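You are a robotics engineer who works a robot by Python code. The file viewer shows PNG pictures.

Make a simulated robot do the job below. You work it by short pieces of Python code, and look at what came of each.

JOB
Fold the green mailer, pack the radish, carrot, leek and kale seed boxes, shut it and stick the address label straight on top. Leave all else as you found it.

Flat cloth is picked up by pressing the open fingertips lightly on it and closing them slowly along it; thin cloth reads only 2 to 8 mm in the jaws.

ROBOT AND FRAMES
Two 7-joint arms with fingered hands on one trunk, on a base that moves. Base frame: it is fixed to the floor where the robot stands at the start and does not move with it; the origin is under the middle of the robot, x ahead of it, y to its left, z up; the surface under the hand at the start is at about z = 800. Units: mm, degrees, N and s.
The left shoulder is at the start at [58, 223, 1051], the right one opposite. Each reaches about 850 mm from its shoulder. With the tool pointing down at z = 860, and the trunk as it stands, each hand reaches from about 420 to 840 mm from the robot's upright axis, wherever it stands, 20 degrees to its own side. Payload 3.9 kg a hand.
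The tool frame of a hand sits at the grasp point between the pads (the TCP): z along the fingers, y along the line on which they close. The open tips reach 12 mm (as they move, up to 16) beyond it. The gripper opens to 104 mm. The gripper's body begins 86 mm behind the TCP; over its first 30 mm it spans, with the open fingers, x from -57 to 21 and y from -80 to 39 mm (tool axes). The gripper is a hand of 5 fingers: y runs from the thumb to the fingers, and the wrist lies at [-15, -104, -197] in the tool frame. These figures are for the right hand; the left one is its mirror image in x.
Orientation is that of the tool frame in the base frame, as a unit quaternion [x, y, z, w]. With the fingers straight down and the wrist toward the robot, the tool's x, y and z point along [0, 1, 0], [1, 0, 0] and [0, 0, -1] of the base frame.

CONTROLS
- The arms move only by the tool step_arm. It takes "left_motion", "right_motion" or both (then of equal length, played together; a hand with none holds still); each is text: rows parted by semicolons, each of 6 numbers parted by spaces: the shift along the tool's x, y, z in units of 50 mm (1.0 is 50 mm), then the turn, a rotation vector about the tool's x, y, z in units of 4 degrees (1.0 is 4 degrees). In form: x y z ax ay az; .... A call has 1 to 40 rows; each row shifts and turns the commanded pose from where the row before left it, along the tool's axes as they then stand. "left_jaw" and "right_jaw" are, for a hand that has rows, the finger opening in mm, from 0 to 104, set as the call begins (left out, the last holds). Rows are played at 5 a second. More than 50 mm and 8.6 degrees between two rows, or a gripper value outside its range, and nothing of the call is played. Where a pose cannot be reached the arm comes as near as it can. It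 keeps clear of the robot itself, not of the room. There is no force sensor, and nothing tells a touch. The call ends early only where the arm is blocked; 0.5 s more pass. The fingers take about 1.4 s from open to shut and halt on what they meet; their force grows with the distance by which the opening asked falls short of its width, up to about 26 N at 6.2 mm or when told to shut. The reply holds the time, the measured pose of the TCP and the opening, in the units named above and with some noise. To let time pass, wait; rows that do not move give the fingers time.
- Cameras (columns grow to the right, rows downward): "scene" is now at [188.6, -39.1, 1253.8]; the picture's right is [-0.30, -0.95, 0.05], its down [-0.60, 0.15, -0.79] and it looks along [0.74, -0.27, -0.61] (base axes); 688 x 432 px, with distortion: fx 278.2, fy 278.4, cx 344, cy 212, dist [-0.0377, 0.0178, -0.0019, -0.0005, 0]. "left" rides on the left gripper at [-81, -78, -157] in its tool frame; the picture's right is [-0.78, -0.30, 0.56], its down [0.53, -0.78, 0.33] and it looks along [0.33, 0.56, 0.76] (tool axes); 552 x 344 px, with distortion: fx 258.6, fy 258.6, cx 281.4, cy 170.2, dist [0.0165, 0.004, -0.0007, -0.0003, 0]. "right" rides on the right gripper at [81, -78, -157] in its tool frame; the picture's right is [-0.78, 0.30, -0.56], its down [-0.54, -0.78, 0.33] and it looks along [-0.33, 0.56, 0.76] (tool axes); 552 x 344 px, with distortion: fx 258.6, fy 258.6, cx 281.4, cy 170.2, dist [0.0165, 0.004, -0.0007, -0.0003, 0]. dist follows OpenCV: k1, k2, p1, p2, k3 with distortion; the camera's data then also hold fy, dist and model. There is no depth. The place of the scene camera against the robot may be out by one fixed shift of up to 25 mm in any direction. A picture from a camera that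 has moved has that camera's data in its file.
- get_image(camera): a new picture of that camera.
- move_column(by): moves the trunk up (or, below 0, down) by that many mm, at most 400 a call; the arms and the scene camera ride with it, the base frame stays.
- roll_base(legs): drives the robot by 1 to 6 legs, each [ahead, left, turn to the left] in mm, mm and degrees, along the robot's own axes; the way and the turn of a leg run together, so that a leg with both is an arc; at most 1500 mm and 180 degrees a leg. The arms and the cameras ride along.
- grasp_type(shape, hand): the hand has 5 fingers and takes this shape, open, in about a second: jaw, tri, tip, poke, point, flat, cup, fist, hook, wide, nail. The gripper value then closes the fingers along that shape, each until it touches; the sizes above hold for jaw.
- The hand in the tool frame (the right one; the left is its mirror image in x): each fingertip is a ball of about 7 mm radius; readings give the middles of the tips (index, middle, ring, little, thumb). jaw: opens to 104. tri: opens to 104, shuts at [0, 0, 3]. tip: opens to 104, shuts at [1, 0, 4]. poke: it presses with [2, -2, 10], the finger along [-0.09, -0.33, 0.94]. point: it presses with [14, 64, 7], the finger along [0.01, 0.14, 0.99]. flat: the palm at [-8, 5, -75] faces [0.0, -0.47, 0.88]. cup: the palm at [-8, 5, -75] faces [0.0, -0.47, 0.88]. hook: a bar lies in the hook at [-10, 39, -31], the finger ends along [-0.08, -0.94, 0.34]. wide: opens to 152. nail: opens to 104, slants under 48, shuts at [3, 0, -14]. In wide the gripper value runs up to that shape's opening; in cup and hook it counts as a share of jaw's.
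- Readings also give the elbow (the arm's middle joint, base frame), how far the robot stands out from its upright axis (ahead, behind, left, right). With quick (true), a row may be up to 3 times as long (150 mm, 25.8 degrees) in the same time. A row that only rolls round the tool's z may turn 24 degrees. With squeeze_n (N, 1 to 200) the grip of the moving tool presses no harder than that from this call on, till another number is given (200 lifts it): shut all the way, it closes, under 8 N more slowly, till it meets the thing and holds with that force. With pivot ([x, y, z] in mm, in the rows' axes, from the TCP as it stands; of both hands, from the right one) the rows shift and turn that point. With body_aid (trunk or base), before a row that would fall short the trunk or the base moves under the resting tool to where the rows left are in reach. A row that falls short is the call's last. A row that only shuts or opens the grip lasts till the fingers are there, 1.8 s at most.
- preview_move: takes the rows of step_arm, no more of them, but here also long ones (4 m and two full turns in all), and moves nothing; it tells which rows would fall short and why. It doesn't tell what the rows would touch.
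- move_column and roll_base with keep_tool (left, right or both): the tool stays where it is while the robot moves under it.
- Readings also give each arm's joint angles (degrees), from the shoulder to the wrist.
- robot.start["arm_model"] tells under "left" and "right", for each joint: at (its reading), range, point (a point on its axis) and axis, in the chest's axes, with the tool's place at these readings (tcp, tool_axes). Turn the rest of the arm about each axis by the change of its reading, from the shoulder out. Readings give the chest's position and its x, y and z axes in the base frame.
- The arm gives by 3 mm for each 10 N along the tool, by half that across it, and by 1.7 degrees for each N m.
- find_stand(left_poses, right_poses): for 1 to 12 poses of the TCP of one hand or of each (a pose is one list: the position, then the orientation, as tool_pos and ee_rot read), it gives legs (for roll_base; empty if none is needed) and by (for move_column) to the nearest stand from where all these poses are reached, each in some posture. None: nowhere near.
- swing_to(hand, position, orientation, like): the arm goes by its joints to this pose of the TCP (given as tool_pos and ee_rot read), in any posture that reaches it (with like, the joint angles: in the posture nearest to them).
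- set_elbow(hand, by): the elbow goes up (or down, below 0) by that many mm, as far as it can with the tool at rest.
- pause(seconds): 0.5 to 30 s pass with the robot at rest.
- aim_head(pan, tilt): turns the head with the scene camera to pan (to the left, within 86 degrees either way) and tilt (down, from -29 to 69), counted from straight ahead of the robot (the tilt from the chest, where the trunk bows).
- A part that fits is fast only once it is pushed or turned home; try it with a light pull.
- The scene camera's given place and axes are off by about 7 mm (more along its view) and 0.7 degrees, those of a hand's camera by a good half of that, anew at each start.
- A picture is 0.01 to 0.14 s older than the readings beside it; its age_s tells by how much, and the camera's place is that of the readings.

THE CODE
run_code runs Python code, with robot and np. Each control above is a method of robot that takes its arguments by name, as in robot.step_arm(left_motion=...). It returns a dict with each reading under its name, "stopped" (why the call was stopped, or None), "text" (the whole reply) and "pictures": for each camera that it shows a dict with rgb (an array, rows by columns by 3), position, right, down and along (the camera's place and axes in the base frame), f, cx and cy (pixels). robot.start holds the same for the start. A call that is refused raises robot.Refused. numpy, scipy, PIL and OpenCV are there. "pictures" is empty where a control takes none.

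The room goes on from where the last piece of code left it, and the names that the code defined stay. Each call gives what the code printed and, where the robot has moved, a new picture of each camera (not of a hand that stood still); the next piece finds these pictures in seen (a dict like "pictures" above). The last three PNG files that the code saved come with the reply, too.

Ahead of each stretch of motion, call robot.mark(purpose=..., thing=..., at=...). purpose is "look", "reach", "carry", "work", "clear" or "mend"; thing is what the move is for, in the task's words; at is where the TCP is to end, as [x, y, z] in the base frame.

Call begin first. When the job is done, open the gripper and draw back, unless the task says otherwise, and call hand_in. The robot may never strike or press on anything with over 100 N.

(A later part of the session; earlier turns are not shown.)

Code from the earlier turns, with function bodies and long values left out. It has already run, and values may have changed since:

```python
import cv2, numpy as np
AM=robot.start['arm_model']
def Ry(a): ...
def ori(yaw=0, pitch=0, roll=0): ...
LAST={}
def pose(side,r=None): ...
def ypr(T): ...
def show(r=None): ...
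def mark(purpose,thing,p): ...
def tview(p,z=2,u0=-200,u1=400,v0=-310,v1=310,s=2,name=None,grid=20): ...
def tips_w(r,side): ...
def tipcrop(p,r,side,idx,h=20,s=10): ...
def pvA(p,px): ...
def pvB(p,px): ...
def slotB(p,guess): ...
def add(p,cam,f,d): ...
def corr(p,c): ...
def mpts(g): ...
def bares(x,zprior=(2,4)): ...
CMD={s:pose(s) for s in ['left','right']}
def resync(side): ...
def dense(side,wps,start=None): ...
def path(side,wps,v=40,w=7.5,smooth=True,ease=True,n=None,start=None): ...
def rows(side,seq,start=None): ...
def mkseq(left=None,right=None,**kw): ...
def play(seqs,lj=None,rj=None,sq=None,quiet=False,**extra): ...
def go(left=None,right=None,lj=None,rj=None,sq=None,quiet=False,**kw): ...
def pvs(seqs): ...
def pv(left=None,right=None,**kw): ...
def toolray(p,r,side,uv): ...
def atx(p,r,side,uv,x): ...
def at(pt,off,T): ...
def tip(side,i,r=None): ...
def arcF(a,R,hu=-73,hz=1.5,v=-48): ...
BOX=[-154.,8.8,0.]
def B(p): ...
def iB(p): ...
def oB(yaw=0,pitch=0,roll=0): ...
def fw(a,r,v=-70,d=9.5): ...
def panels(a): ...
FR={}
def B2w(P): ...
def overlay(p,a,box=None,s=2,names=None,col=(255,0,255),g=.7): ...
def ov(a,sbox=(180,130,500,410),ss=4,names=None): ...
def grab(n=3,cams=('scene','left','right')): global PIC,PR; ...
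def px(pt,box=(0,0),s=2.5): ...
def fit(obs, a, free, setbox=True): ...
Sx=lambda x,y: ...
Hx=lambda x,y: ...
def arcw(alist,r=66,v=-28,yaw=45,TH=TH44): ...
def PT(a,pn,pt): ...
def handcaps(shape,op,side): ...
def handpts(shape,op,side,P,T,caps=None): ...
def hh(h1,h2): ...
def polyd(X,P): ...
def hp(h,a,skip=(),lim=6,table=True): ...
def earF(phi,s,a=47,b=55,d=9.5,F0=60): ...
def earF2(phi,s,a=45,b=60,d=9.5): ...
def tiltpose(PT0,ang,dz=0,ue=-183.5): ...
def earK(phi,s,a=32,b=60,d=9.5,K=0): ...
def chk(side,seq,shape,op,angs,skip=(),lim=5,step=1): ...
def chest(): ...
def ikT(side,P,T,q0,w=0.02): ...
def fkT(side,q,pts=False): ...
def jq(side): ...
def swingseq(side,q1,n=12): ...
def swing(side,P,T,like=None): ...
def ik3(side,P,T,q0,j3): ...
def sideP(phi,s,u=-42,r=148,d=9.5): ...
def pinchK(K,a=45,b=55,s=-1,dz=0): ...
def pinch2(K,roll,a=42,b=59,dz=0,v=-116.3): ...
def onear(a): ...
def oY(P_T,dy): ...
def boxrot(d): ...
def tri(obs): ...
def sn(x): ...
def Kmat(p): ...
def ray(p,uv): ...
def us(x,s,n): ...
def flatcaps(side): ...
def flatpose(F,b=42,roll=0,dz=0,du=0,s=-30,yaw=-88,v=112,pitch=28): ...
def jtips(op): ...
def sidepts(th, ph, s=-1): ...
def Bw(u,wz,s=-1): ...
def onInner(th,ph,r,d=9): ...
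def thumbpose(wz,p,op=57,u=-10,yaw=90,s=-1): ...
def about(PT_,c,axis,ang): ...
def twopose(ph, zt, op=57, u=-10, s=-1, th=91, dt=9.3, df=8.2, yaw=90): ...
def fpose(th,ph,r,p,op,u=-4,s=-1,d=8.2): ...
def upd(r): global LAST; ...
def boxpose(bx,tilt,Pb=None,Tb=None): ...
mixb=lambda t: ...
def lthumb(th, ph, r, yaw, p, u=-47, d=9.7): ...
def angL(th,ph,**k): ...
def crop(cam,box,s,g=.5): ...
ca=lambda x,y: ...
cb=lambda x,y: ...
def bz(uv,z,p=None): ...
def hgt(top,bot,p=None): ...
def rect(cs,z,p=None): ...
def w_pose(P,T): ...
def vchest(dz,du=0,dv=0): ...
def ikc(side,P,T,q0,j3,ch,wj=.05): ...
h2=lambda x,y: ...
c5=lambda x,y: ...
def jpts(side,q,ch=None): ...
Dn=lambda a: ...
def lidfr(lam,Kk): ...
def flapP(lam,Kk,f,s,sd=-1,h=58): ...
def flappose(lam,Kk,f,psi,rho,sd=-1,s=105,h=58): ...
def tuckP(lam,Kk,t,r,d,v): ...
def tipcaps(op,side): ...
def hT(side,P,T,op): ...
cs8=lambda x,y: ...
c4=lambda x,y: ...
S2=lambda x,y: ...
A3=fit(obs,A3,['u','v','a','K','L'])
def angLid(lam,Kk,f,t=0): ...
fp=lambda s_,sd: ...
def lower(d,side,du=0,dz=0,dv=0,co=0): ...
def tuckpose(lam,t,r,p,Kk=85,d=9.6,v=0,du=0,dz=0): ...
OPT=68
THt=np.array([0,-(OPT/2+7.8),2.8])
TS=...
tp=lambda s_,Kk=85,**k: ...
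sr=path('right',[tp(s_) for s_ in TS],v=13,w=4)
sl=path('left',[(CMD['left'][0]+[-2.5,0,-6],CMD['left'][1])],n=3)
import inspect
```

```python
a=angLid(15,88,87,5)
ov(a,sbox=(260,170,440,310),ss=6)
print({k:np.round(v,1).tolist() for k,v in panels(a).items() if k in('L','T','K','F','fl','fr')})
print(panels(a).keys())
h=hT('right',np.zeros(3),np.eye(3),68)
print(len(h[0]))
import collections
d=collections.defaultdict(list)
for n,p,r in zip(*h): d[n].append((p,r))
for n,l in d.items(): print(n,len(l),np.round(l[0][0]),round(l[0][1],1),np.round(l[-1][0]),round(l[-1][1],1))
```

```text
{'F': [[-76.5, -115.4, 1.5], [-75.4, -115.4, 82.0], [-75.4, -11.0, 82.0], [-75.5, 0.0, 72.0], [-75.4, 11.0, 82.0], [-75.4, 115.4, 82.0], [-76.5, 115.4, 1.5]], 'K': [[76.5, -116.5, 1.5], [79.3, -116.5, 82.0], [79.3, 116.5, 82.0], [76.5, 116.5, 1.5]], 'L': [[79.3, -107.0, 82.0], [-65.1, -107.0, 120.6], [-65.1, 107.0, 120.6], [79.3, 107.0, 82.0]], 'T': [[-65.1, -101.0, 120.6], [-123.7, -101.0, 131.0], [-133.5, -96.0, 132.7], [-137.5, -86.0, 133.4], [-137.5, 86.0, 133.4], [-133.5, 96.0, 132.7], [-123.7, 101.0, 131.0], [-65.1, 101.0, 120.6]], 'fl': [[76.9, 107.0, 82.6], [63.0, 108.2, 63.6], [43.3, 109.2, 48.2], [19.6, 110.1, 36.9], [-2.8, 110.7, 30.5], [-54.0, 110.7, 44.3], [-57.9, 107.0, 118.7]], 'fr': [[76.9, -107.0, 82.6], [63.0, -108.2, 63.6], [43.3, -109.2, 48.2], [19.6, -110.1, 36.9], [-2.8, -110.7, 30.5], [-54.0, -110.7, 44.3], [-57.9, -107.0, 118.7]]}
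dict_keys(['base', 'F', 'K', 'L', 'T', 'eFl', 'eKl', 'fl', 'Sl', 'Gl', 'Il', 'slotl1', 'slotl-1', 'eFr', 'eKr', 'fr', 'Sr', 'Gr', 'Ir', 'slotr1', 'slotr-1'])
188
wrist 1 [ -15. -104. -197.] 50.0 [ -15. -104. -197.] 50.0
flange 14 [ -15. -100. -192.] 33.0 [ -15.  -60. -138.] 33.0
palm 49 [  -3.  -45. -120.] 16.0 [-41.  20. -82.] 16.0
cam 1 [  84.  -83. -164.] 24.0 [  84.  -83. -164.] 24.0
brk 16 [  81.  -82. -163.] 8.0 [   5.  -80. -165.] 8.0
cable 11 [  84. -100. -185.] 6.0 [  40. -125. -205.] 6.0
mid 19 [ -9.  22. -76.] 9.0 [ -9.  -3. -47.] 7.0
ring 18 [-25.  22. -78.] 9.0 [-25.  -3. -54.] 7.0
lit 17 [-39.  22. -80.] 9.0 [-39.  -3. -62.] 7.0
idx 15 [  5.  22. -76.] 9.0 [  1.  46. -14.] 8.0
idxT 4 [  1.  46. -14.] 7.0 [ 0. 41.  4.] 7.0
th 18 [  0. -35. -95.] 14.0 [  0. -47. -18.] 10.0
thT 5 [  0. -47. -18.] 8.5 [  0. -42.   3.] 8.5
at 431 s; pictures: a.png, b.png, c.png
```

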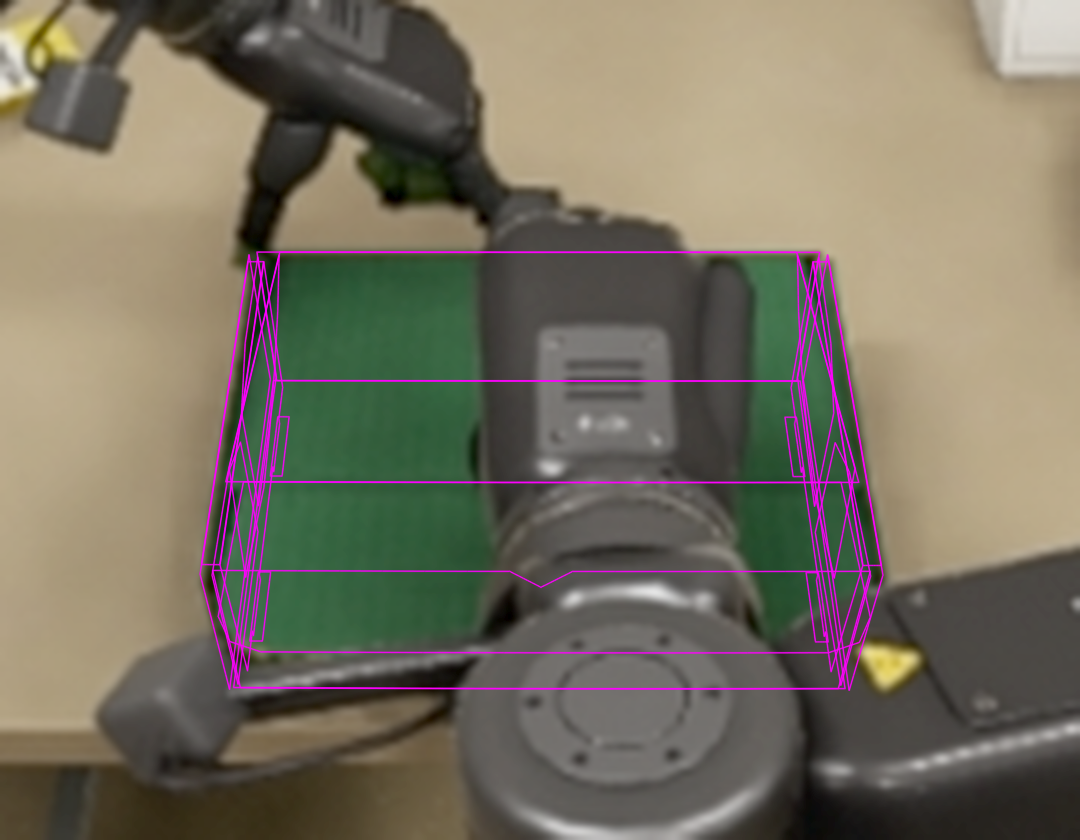

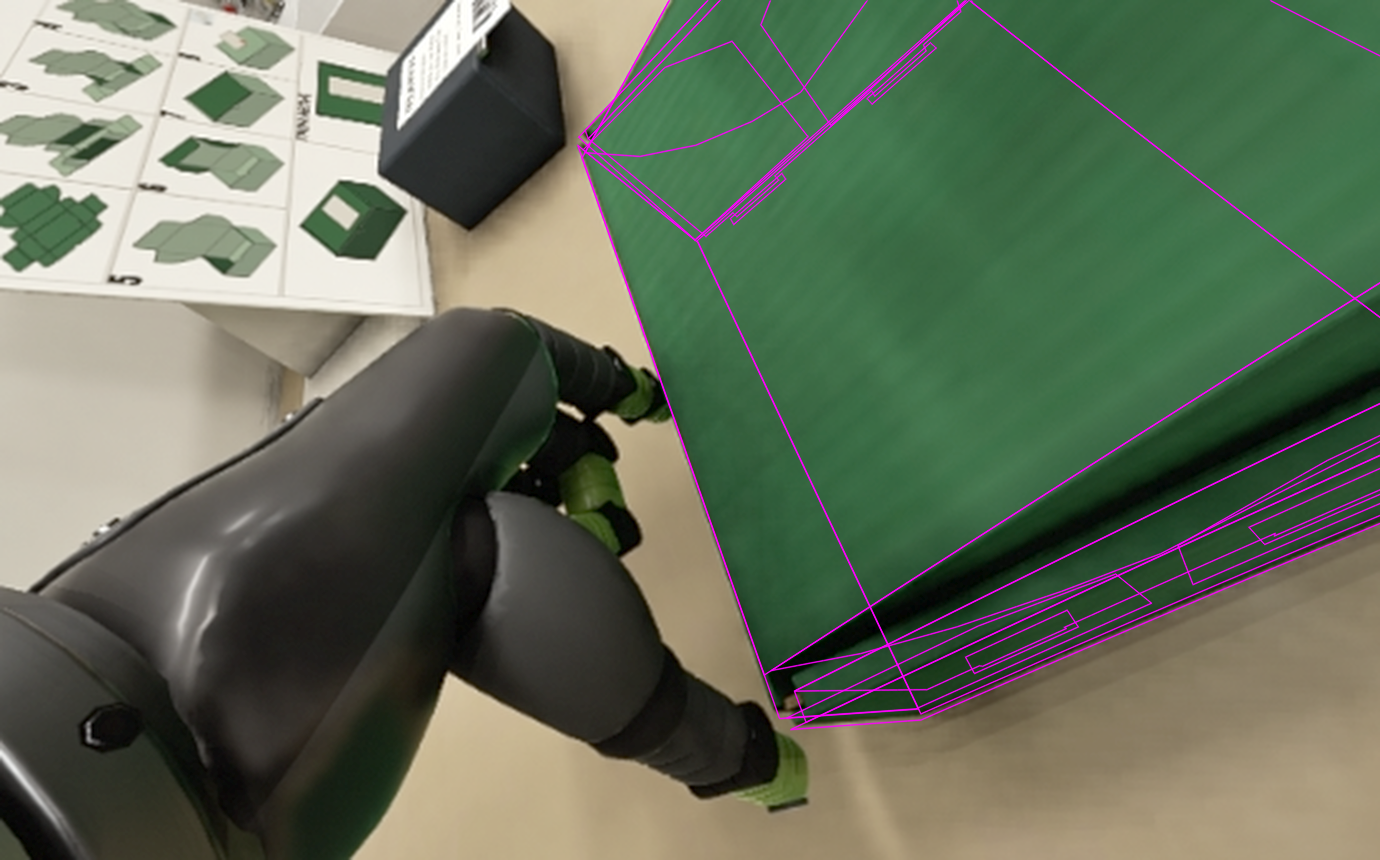

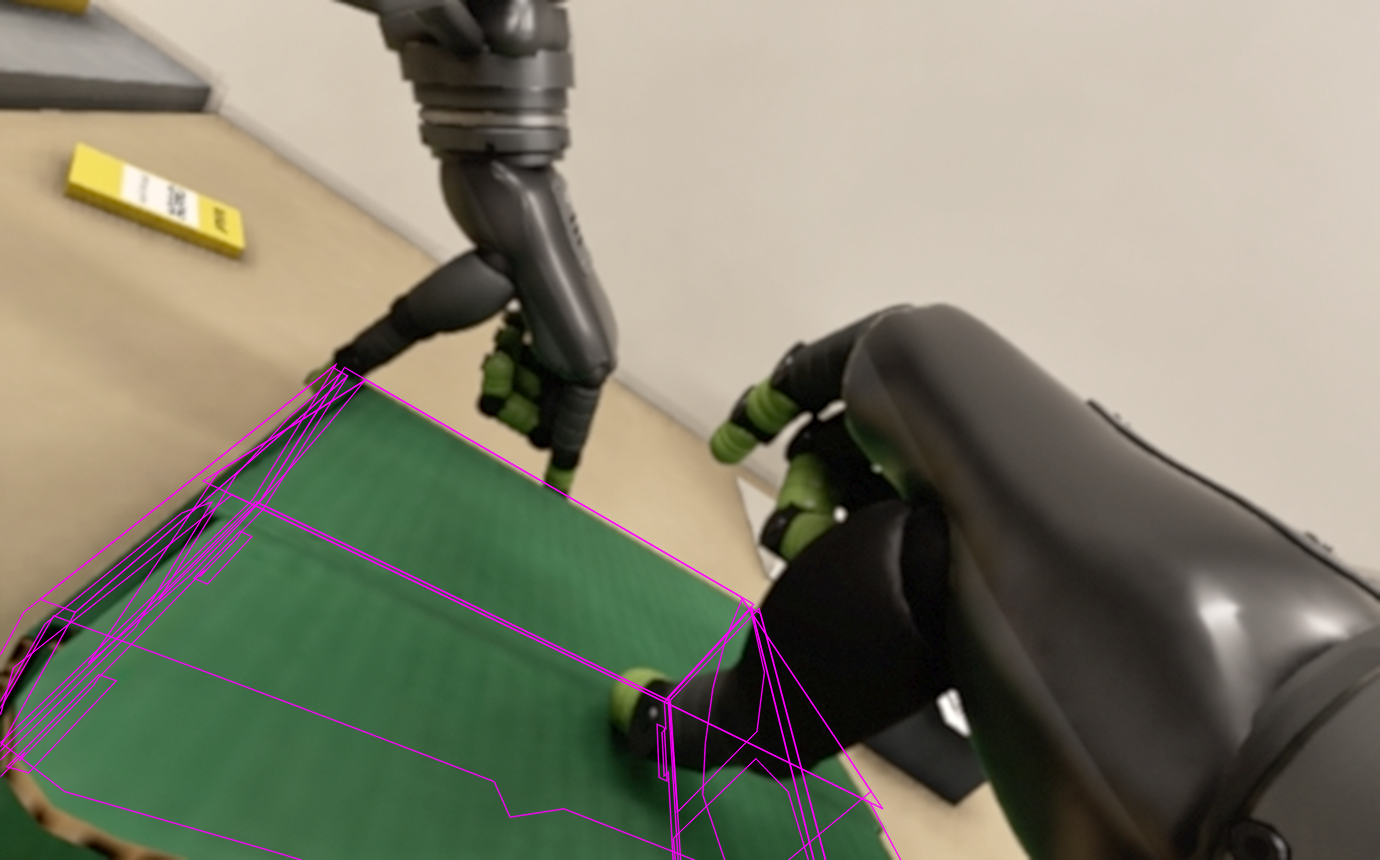

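```python
print(AM['right']['range'])
for op in (68,104):
    print(op,[(c[0],np.round(c[1]).tolist(),np.round(c[2]).tolist())+tuple(c[3:]) for c in tipcaps(op,'right') if c[0] in('th','thT','idx','idxT')])
print(THt,OPT)
hL=hT('left',*pose('left'),104)
print('left',hp(hL,angLid(14,88,87,5),lim=15))
print([ (n,iB(p).round(1)) for n,p,r in zip(*hL) if n in('idxT','thT')])
crop('left',(270,260,350,335),10,0.6).save('a.png')
crop('right',(220,130,340,320),5,0.6).save('b.png')
crop('left',(215,115,295,190),10,0.6).save('c.png')
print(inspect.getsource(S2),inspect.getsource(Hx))
for k in ('L','T','K'): print(k,FR[k])
```

```text
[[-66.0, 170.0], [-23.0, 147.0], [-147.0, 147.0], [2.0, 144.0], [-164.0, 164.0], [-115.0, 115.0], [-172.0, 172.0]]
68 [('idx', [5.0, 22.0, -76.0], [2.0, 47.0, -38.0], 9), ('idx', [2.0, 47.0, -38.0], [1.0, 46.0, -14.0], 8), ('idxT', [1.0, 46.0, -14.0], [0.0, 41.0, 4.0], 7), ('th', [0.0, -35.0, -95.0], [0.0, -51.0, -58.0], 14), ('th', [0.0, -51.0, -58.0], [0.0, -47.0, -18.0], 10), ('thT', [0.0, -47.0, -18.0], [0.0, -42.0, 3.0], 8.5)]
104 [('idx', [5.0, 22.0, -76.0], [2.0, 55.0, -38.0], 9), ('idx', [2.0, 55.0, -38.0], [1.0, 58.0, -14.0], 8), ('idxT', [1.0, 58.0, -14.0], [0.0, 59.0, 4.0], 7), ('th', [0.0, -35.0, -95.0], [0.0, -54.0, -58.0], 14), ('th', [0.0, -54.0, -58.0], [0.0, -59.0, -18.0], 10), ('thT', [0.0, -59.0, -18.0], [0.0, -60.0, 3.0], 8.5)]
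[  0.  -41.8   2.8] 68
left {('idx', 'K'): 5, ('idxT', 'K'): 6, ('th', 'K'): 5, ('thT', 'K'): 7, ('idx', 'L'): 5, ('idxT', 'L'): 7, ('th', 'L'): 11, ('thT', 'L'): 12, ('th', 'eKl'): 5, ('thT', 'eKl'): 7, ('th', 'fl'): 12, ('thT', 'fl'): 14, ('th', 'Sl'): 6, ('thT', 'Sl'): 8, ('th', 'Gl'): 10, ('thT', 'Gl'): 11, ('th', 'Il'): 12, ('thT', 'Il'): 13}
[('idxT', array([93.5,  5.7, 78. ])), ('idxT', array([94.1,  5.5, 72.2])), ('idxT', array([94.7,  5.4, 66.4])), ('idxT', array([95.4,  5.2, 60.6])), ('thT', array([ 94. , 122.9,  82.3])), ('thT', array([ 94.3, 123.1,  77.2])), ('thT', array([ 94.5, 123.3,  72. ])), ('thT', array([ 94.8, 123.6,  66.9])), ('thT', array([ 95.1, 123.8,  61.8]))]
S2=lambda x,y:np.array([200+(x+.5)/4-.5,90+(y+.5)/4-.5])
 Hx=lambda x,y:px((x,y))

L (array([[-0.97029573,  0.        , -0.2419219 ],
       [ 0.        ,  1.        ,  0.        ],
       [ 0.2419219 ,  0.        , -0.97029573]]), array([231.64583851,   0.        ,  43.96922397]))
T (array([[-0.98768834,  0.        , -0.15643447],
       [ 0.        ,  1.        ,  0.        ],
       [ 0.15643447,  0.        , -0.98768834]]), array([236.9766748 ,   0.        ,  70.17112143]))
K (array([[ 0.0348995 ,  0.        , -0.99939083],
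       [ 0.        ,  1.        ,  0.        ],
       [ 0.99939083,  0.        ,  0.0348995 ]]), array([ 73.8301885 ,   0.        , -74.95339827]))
at 431 s; pictures: a.png, b.png, c.png
```

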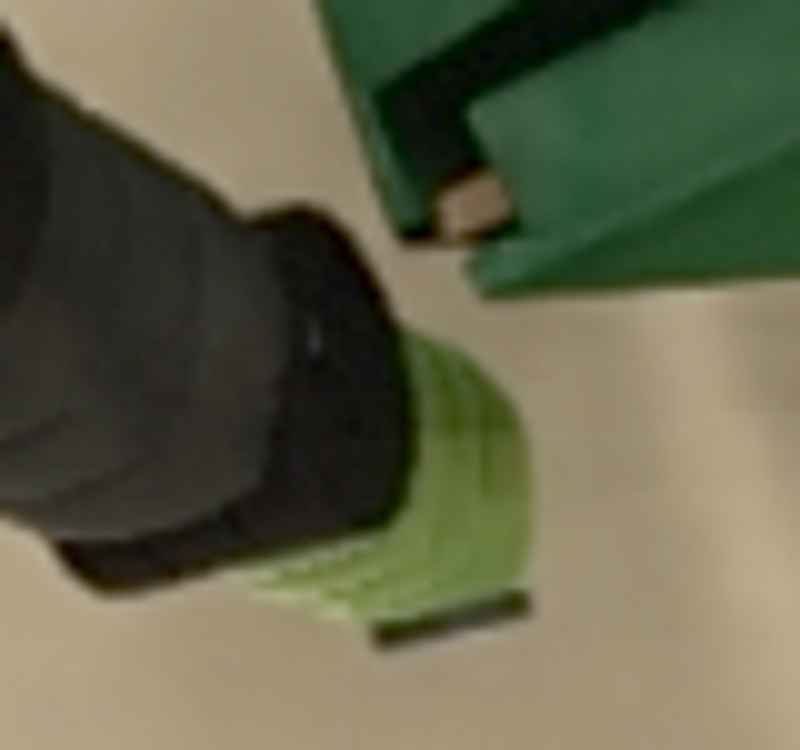

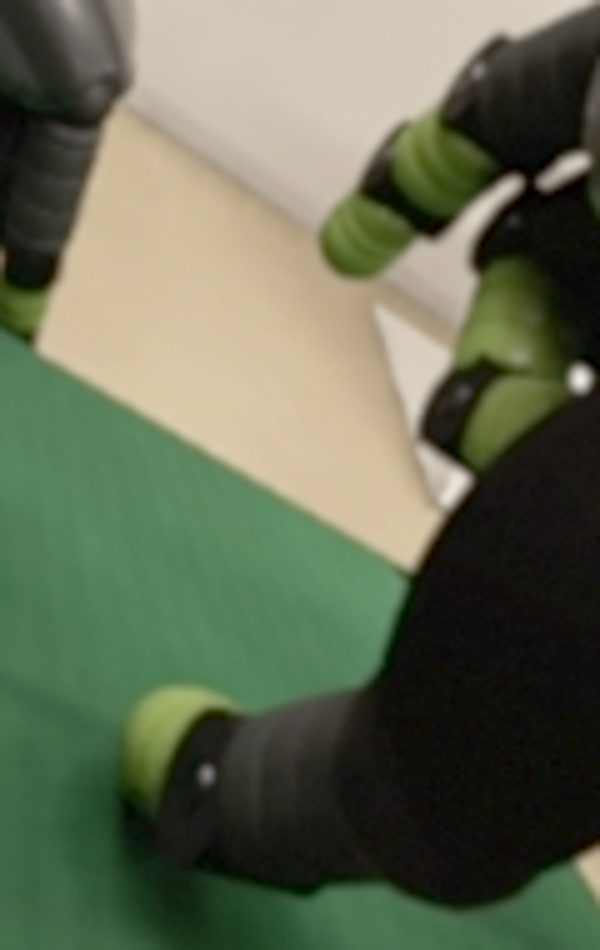

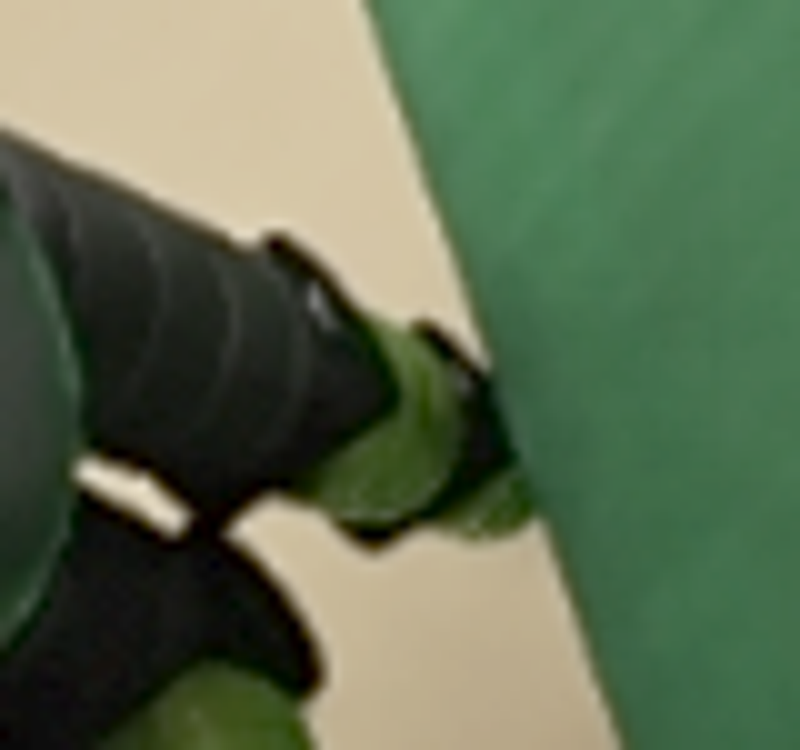

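```python
from scipy.optimize import brentq
TH4=np.array([0,-60,2.5])
def tk2(lam,Kk,t,r,d):
    H,e,m=lidfr(lam,Kk);a=lam-t;e2=np.array([-Dn(a)[0],Dn(a)[1]]);n2=np.array([Dn(a)[1],Dn(a)[0]]);return H+149.5*e+r*e2+d*n2
def wallgap(lam,Kk,t,W=np.array([-77,83.])):
    c=tk2(lam,Kk,t,0,0);a=lam-t;n2=np.array([Dn(a)[1],Dn(a)[0]]);e2=np.array([-Dn(a)[0],Dn(a)[1]])
    return -(W-c)@n2-1.5,(W-c)@e2
for Kk in (86,88,90):
    print(Kk,[(t,round(brentq(lambda l:wallgap(l,Kk,t)[0],-3,30),1)) for t in (10,20,30,40,50,55,60,65,70,75,80)])
def tp4(lam,t,r,p,Kk=88,d=10,v=0): return at(tuckP(lam,Kk,t,r,d,v),TH4,oB(0,p))
PL=[(14,5,62,34),(8,7,62,32),(2,12,62,31),(2,25,60,30),(3,40,58,30),(4,52,56.5,30),(7,64,55.5,30),(12,76,54.5,29),(19,87,53.5,28),(26,97,53,27),(31,104,52.5,26),(27,102,52.5,24),(20,97,52.5,22)]
q=[69,22,-97,123,-10,-102,95]
for s in PL:
    P,T=tp4(*s);h=hT('right',P,T,104);q,e=ikc('right',P,T,q,-97,chest())
    print(s,tk2(s[0],88,s[1],s[2],10).round(0),'tip',tk2(s[0],88,s[1],73.5,0).round(0),'gap',np.round(wallgap(s[0],88,s[1])),q,e,hp(h,angLid(s[0],88,87,s[1]),skip=[('thT','T')],lim=10),hh(h,hL)[0])
```

```text
86 [(10, 1.6), (20, 2.3), (30, 3.0), (40, 4.0), (50, 5.2), (55, 5.9), (60, 6.9), (65, 8.1), (70, 9.6), (75, 11.5), (80, 14.1)]
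88 [(10, 1.4), (20, 1.9), (30, 2.4), (40, 3.1), (50, 4.1), (55, 4.7), (60, 5.4), (65, 6.4), (70, 7.6), (75, 9.3), (80, 11.6)]
90 [(10, 1.2), (20, 1.5), (30, 1.9), (40, 2.3), (50, 3.0), (55, 3.4), (60, 3.9), (65, 4.6), (70, 5.5), (75, 6.8), (80, 8.7)]
(14, 5, 62, 34) [-125.  138.] tip [-138.  130.] gap [35.  6.] [72, 21, -97, 129, -4, -108, 96] 0.0 {} 113
(8, 7, 62, 32) [-131.  114.] tip [-142.  104.] gap [18.  8.] [68, 22, -97, 127, -6, -107, 95] 0.0 {} 106
(2, 12, 62, 31) [-133.   86.] tip [-142.   74.] gap [1. 8.] [63, 22, -97, 125, -10, -104, 95] 0.0 {} 103
(2, 25, 60, 30) [-129.   73.] tip [-138.   58.] gap [-0.  8.] [62, 23, -97, 123, -10, -102, 95] 0.0 {} 99
(3, 40, 58, 30) [-122.   63.] tip [-129.   46.] gap [-0. 10.] [61, 23, -97, 121, -11, -100, 95] 0.0 {} 94
(4, 52, 56.5, 30) [-115.   57.] tip [-119.   38.] gap [-1. 12.] [60, 23, -97, 119, -11, -98, 96] 0.0 {} 87
(7, 64, 55.5, 30) [-108.   59.] tip [-109.   39.] gap [ 1. 19.] [62, 23, -97, 118, -10, -97, 96] 0.0 {} 80
(12, 76, 54.5, 29) [-100.   68.] tip [-99.  47.] gap [ 3. 31.] [65, 23, -97, 118, -6, -96, 96] 0.0 {} 72
(19, 87, 53.5, 28) [-91.  85.] tip [-90.  62.] gap [ 2. 50.] [69, 23, -97, 118, -1, -96, 97] 0.0 {('thT', 'F'): 9} 62
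(26, 97, 53, 27) [-82. 101.] tip [-79.  78.] gap [-1. 68.] [73, 23, -97, 118, 4, -95, 97] 0.0 {} 54
(31, 104, 52.5, 26) [-74. 112.] tip [-70.  89.] gap [-6. 81.] [76, 23, -97, 117, 8, -93, 97] 0.0 {} 49
(27, 102, 52.5, 24) [-77. 102.] tip [-73.  79.] gap [-7. 71.] [75, 23, -97, 116, 9, -92, 97] 0.0 {} 47
(20, 97, 52.5, 22) [-83.  84.] tip [-78.  61.] gap [-6. 52.] [73, 23, -97, 115, 9, -91, 97] 0.0 {('thT', 'F'): 2, ('th', 'T'): 10} 50
at 431 s; pictures: none, as the robot has not moved
```

```python
P0,T0=CMD['left']
thL=P0+T0@TH4
PL1=about((P0,T0),thL,[0,0,1],-2.2)
h=hT('left',*PL1,104);print(hp(h,angLid(14,88,87,5),lim=8),[iB(p).round(1) for n,p,r in zip(*h) if n=='idxT'][-1])
R1=tp4(13,5,61,34)
print(CMD['right'][0],R1[0])
mark('mend','tuck flap of the mailer lid',R1[0])
r=go([PL1],[R1],rj=104,v=12,n=5)
grab(3)
ov(angLid(13,88,87,5),sbox=(260,170,440,310),ss=6)
```

```text
{('idx', 'K'): 1, ('idxT', 'K'): 2, ('th', 'K'): 5, ('thT', 'K'): 7, ('idx', 'L'): 1, ('idxT', 'L'): 3, ('th', 'eKl'): 5, ('thT', 'eKl'): 7, ('th', 'Sl'): 6, ('thT', 'Sl'): 8} [91.1  4.  60.5]
[-136.19344317  -20.64109676  157.92637244] [-169.01753236  -21.65565397  169.59755219]
left [ 2.1 40.8 63.7] [-93.    0.1   2.8] err [-0.2  2.4 -0.3] [-0.1  0.2  0.2] w 98.1 q [72, 10, -67, 39, 98, -72, -75]
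right [-168.8  -24.3  170.5] [-1.  34.2  0.1] err [ 0.2 -2.6  0.9] [ 0.1 -0.2  0. ] w 93.2 q [69, 22, -96, 129, -6, -109, 94]
at 433 s; pictures: scene, right, a.png, b.png, c.png
```

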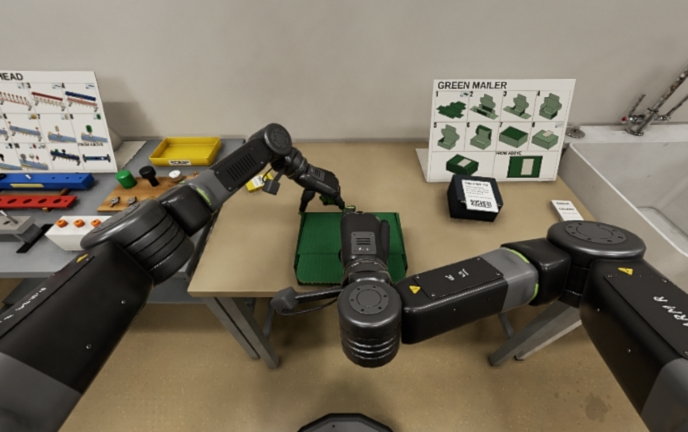

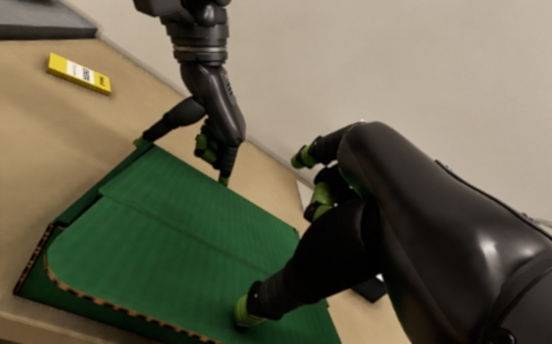

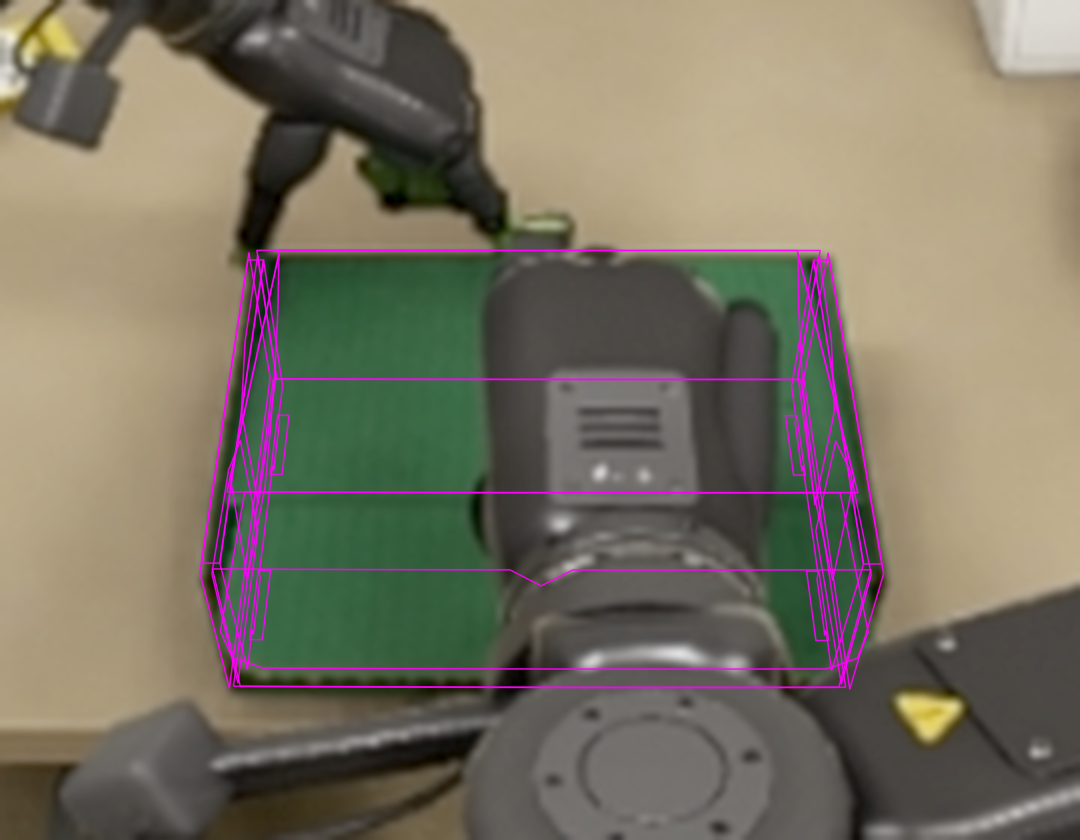

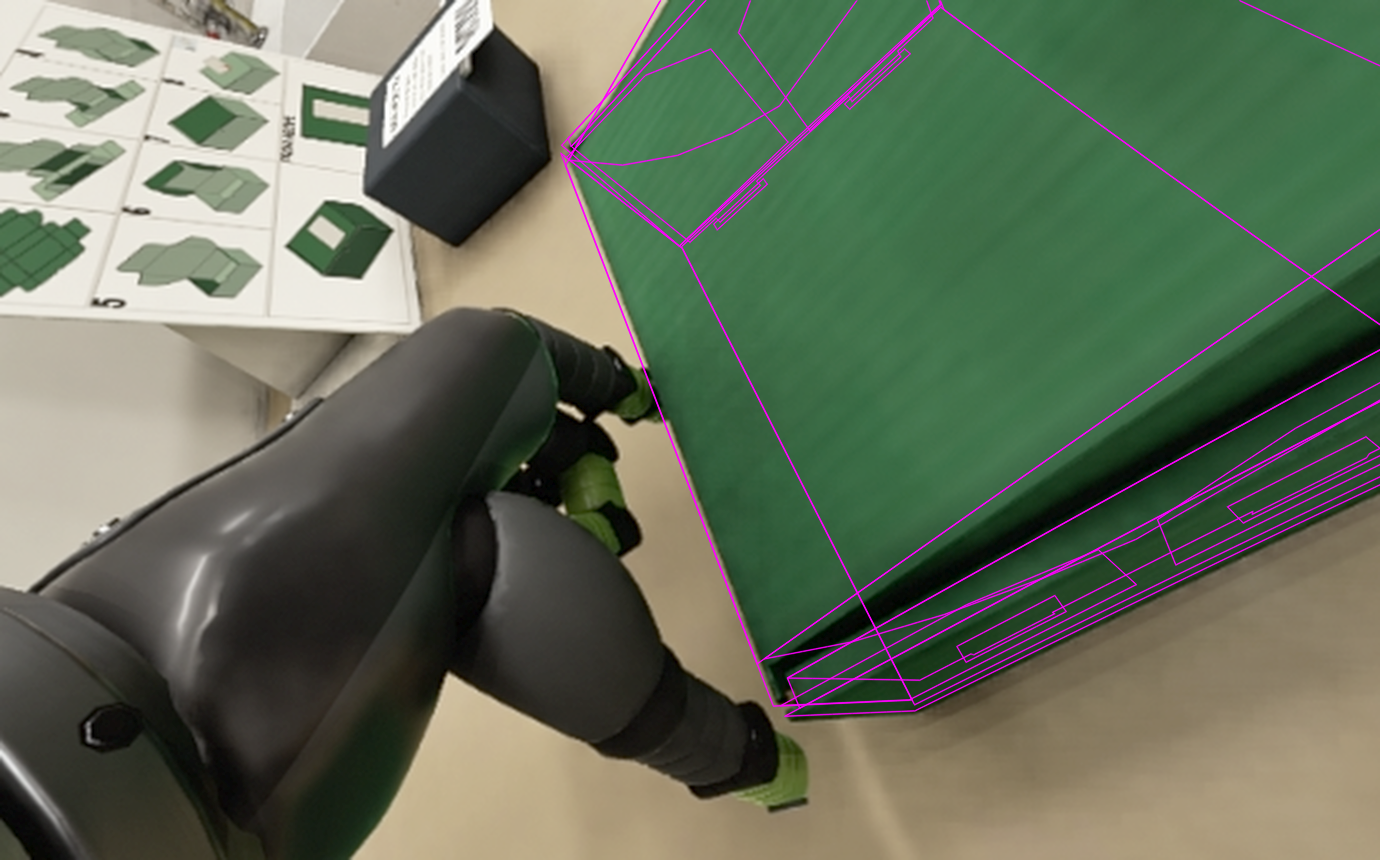

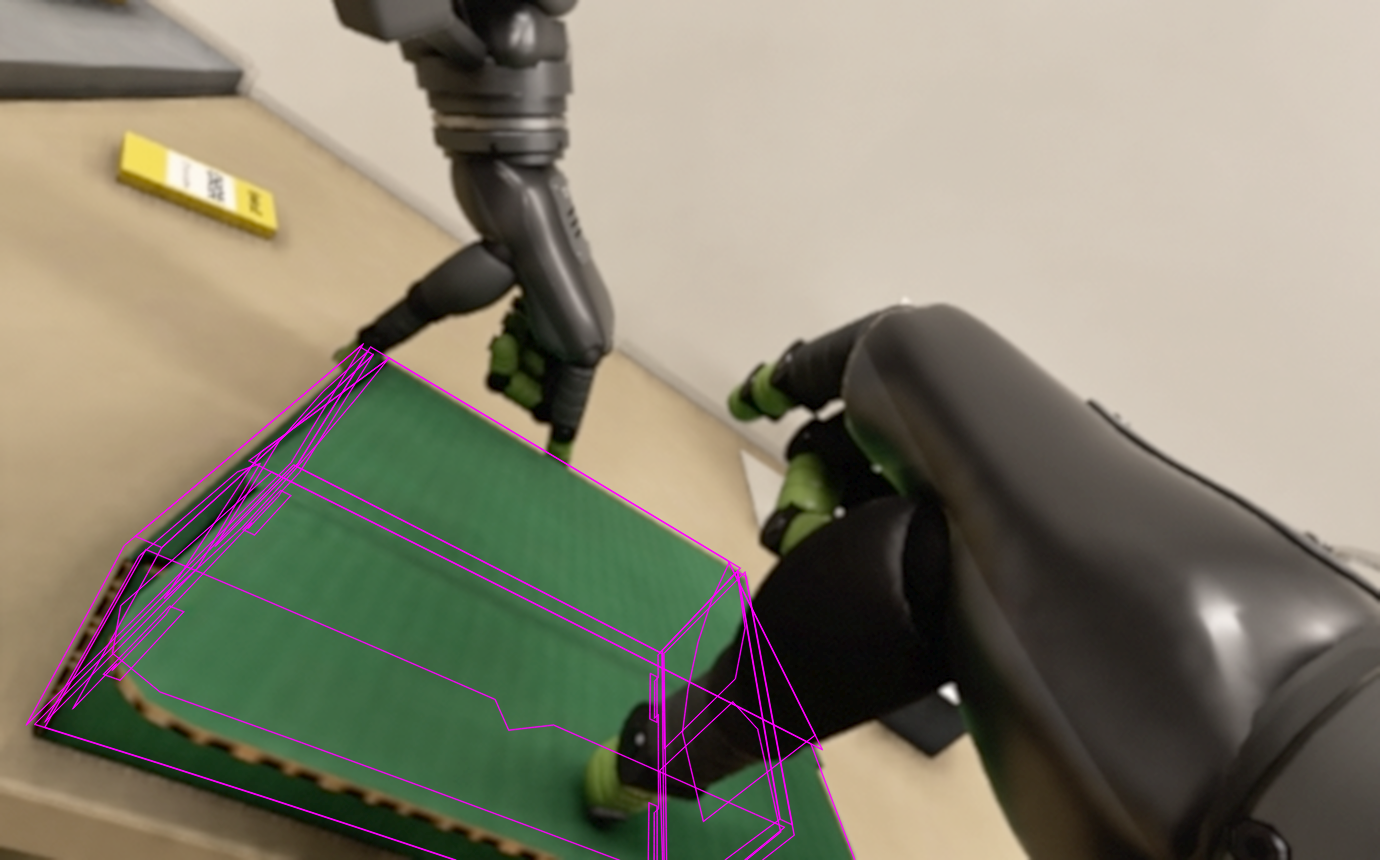

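```python
S6=lambda x,y:np.array([260+(x+.5)/6-.5,170+(y+.5)/6-.5])
a=angLid(12,89,87,5);pp=panels(a)
# flat coordinates of features
def flat(pn,i):
    R,t=FR[pn];return tuple((R.T@(pp[pn][i]-t))[:2].round(1))
print([flat('L',i) for i in range(4)],[flat('T',i) for i in range(8)],[flat('K',i) for i in range(4)],[flat('F',i) for i in range(7)])
crop('right',(0,120,340,344),4,0.6).save('a.png')
crop('left',(200,40,400,320),4,0.6).save('b.png')
print(LAST['right_grip_width'])
```

```text
[(np.float64(157.0), np.float64(-107.0)), (np.float64(306.5), np.float64(-107.0)), (np.float64(306.5), np.float64(107.0)), (np.float64(157.0), np.float64(107.0))] [(np.float64(306.5), np.float64(-101.0)), (np.float64(366.0), np.float64(-101.0)), (np.float64(376.0), np.float64(-96.0)), (np.float64(380.0), np.float64(-86.0)), (np.float64(380.0), np.float64(86.0)), (np.float64(376.0), np.float64(96.0)), (np.float64(366.0), np.float64(101.0)), (np.float64(306.5), np.float64(101.0))] [(np.float64(76.5), np.float64(-116.5)), (np.float64(157.0), np.float64(-116.5)), (np.float64(157.0), np.float64(116.5)), (np.float64(76.5), np.float64(116.5))] [(np.float64(-76.5), np.float64(-115.4)), (np.float64(-157.0), np.float64(-115.4)), (np.float64(-157.0), np.float64(-11.0)), (np.float64(-147.0), np.float64(0.0)), (np.float64(-157.0), np.float64(11.0)), (np.float64(-157.0), np.float64(115.4)), (np.float64(-76.5), np.float64(115.4))]
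93.2
at 433 s; pictures: a.png, b.png
```

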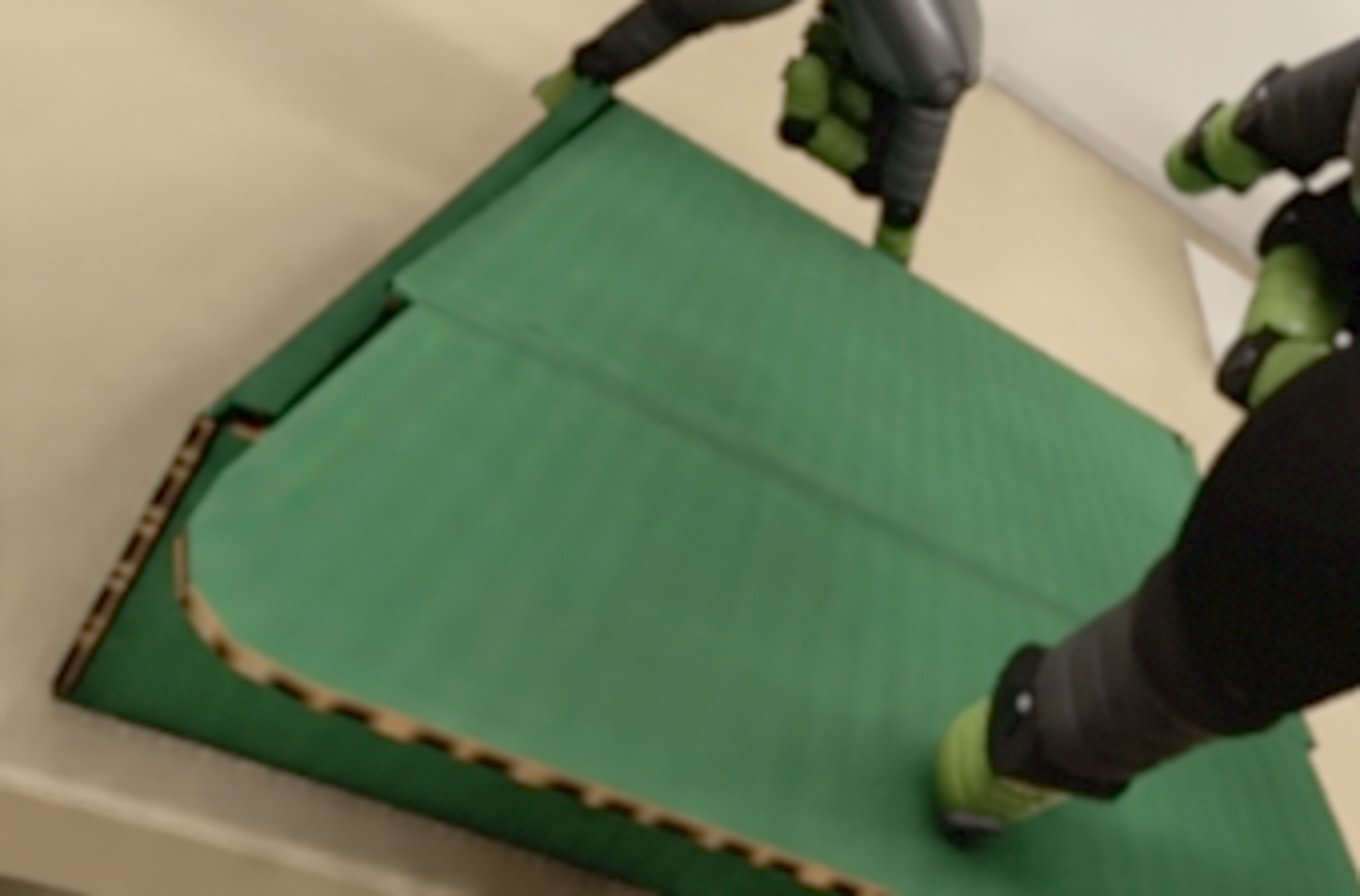

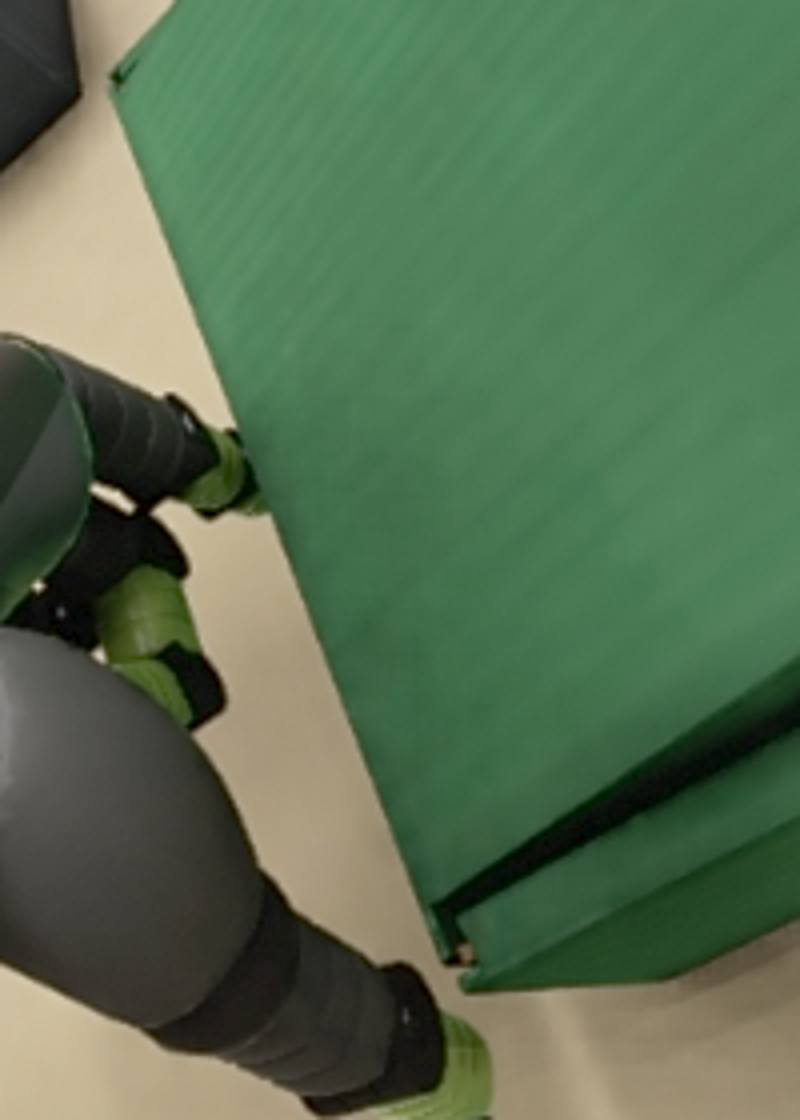

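```python
def cx(x0,y0,s): return lambda x,y:np.array([x0+(x+.5)/s-.5,y0+(y+.5)/s-.5])
Rr=cx(0,120,4);Ll=cx(200,40,4)
obs=[('right','L',(306.5,107),Rr(392,296)),('right','L',(306.5,-107),Rr(1313,749)),('right','base',(-76.5,119.5),Rr(58,690)),('right','L',(157,107),Rr(617,103)),
('left','K',(157,116.5),Ll(451,960)),('left','K',(157,-116.5),Ll(115,92)),('left','base',(76.5,119.5),Ll(675,978)),('scene','L',(306.5,107),S6(231,502)),('right','T',(366,101),Rr(182,545))]
a=fit(obs,angLid(12,89,87,5),['u','v','a','K','L','T'])
print(180-a['K']-a['L'])
ov(a,sbox=(260,170,440,310),ss=6)
P,T=pose('right');print(iB(P+T@TH4), hp(hT('left',*pose('left'),104),a,lim=8))
```

```text
{'u': -91.7, 'v': -24.2, 'a': -0.2, 'K': 89.3, 'L': 79.4, 'T': 2.9} res [-1.2 -0.4 -0.7 -3.1 -1.1 -0.9  0.6 -1.7  0.9 -0.5 -4.6 -1.8 -0.7 -1.7  0.4  1.1  0.5  0.3]
11.22334905860535
[-125.35161447    0.42260722  134.68212761] {('idx', 'K'): 2, ('idxT', 'K'): 4, ('idx', 'L'): 2, ('idxT', 'L'): 4, ('th', 'Sl'): 8}
at 433 s; pictures: a.png, b.png, c.png
```

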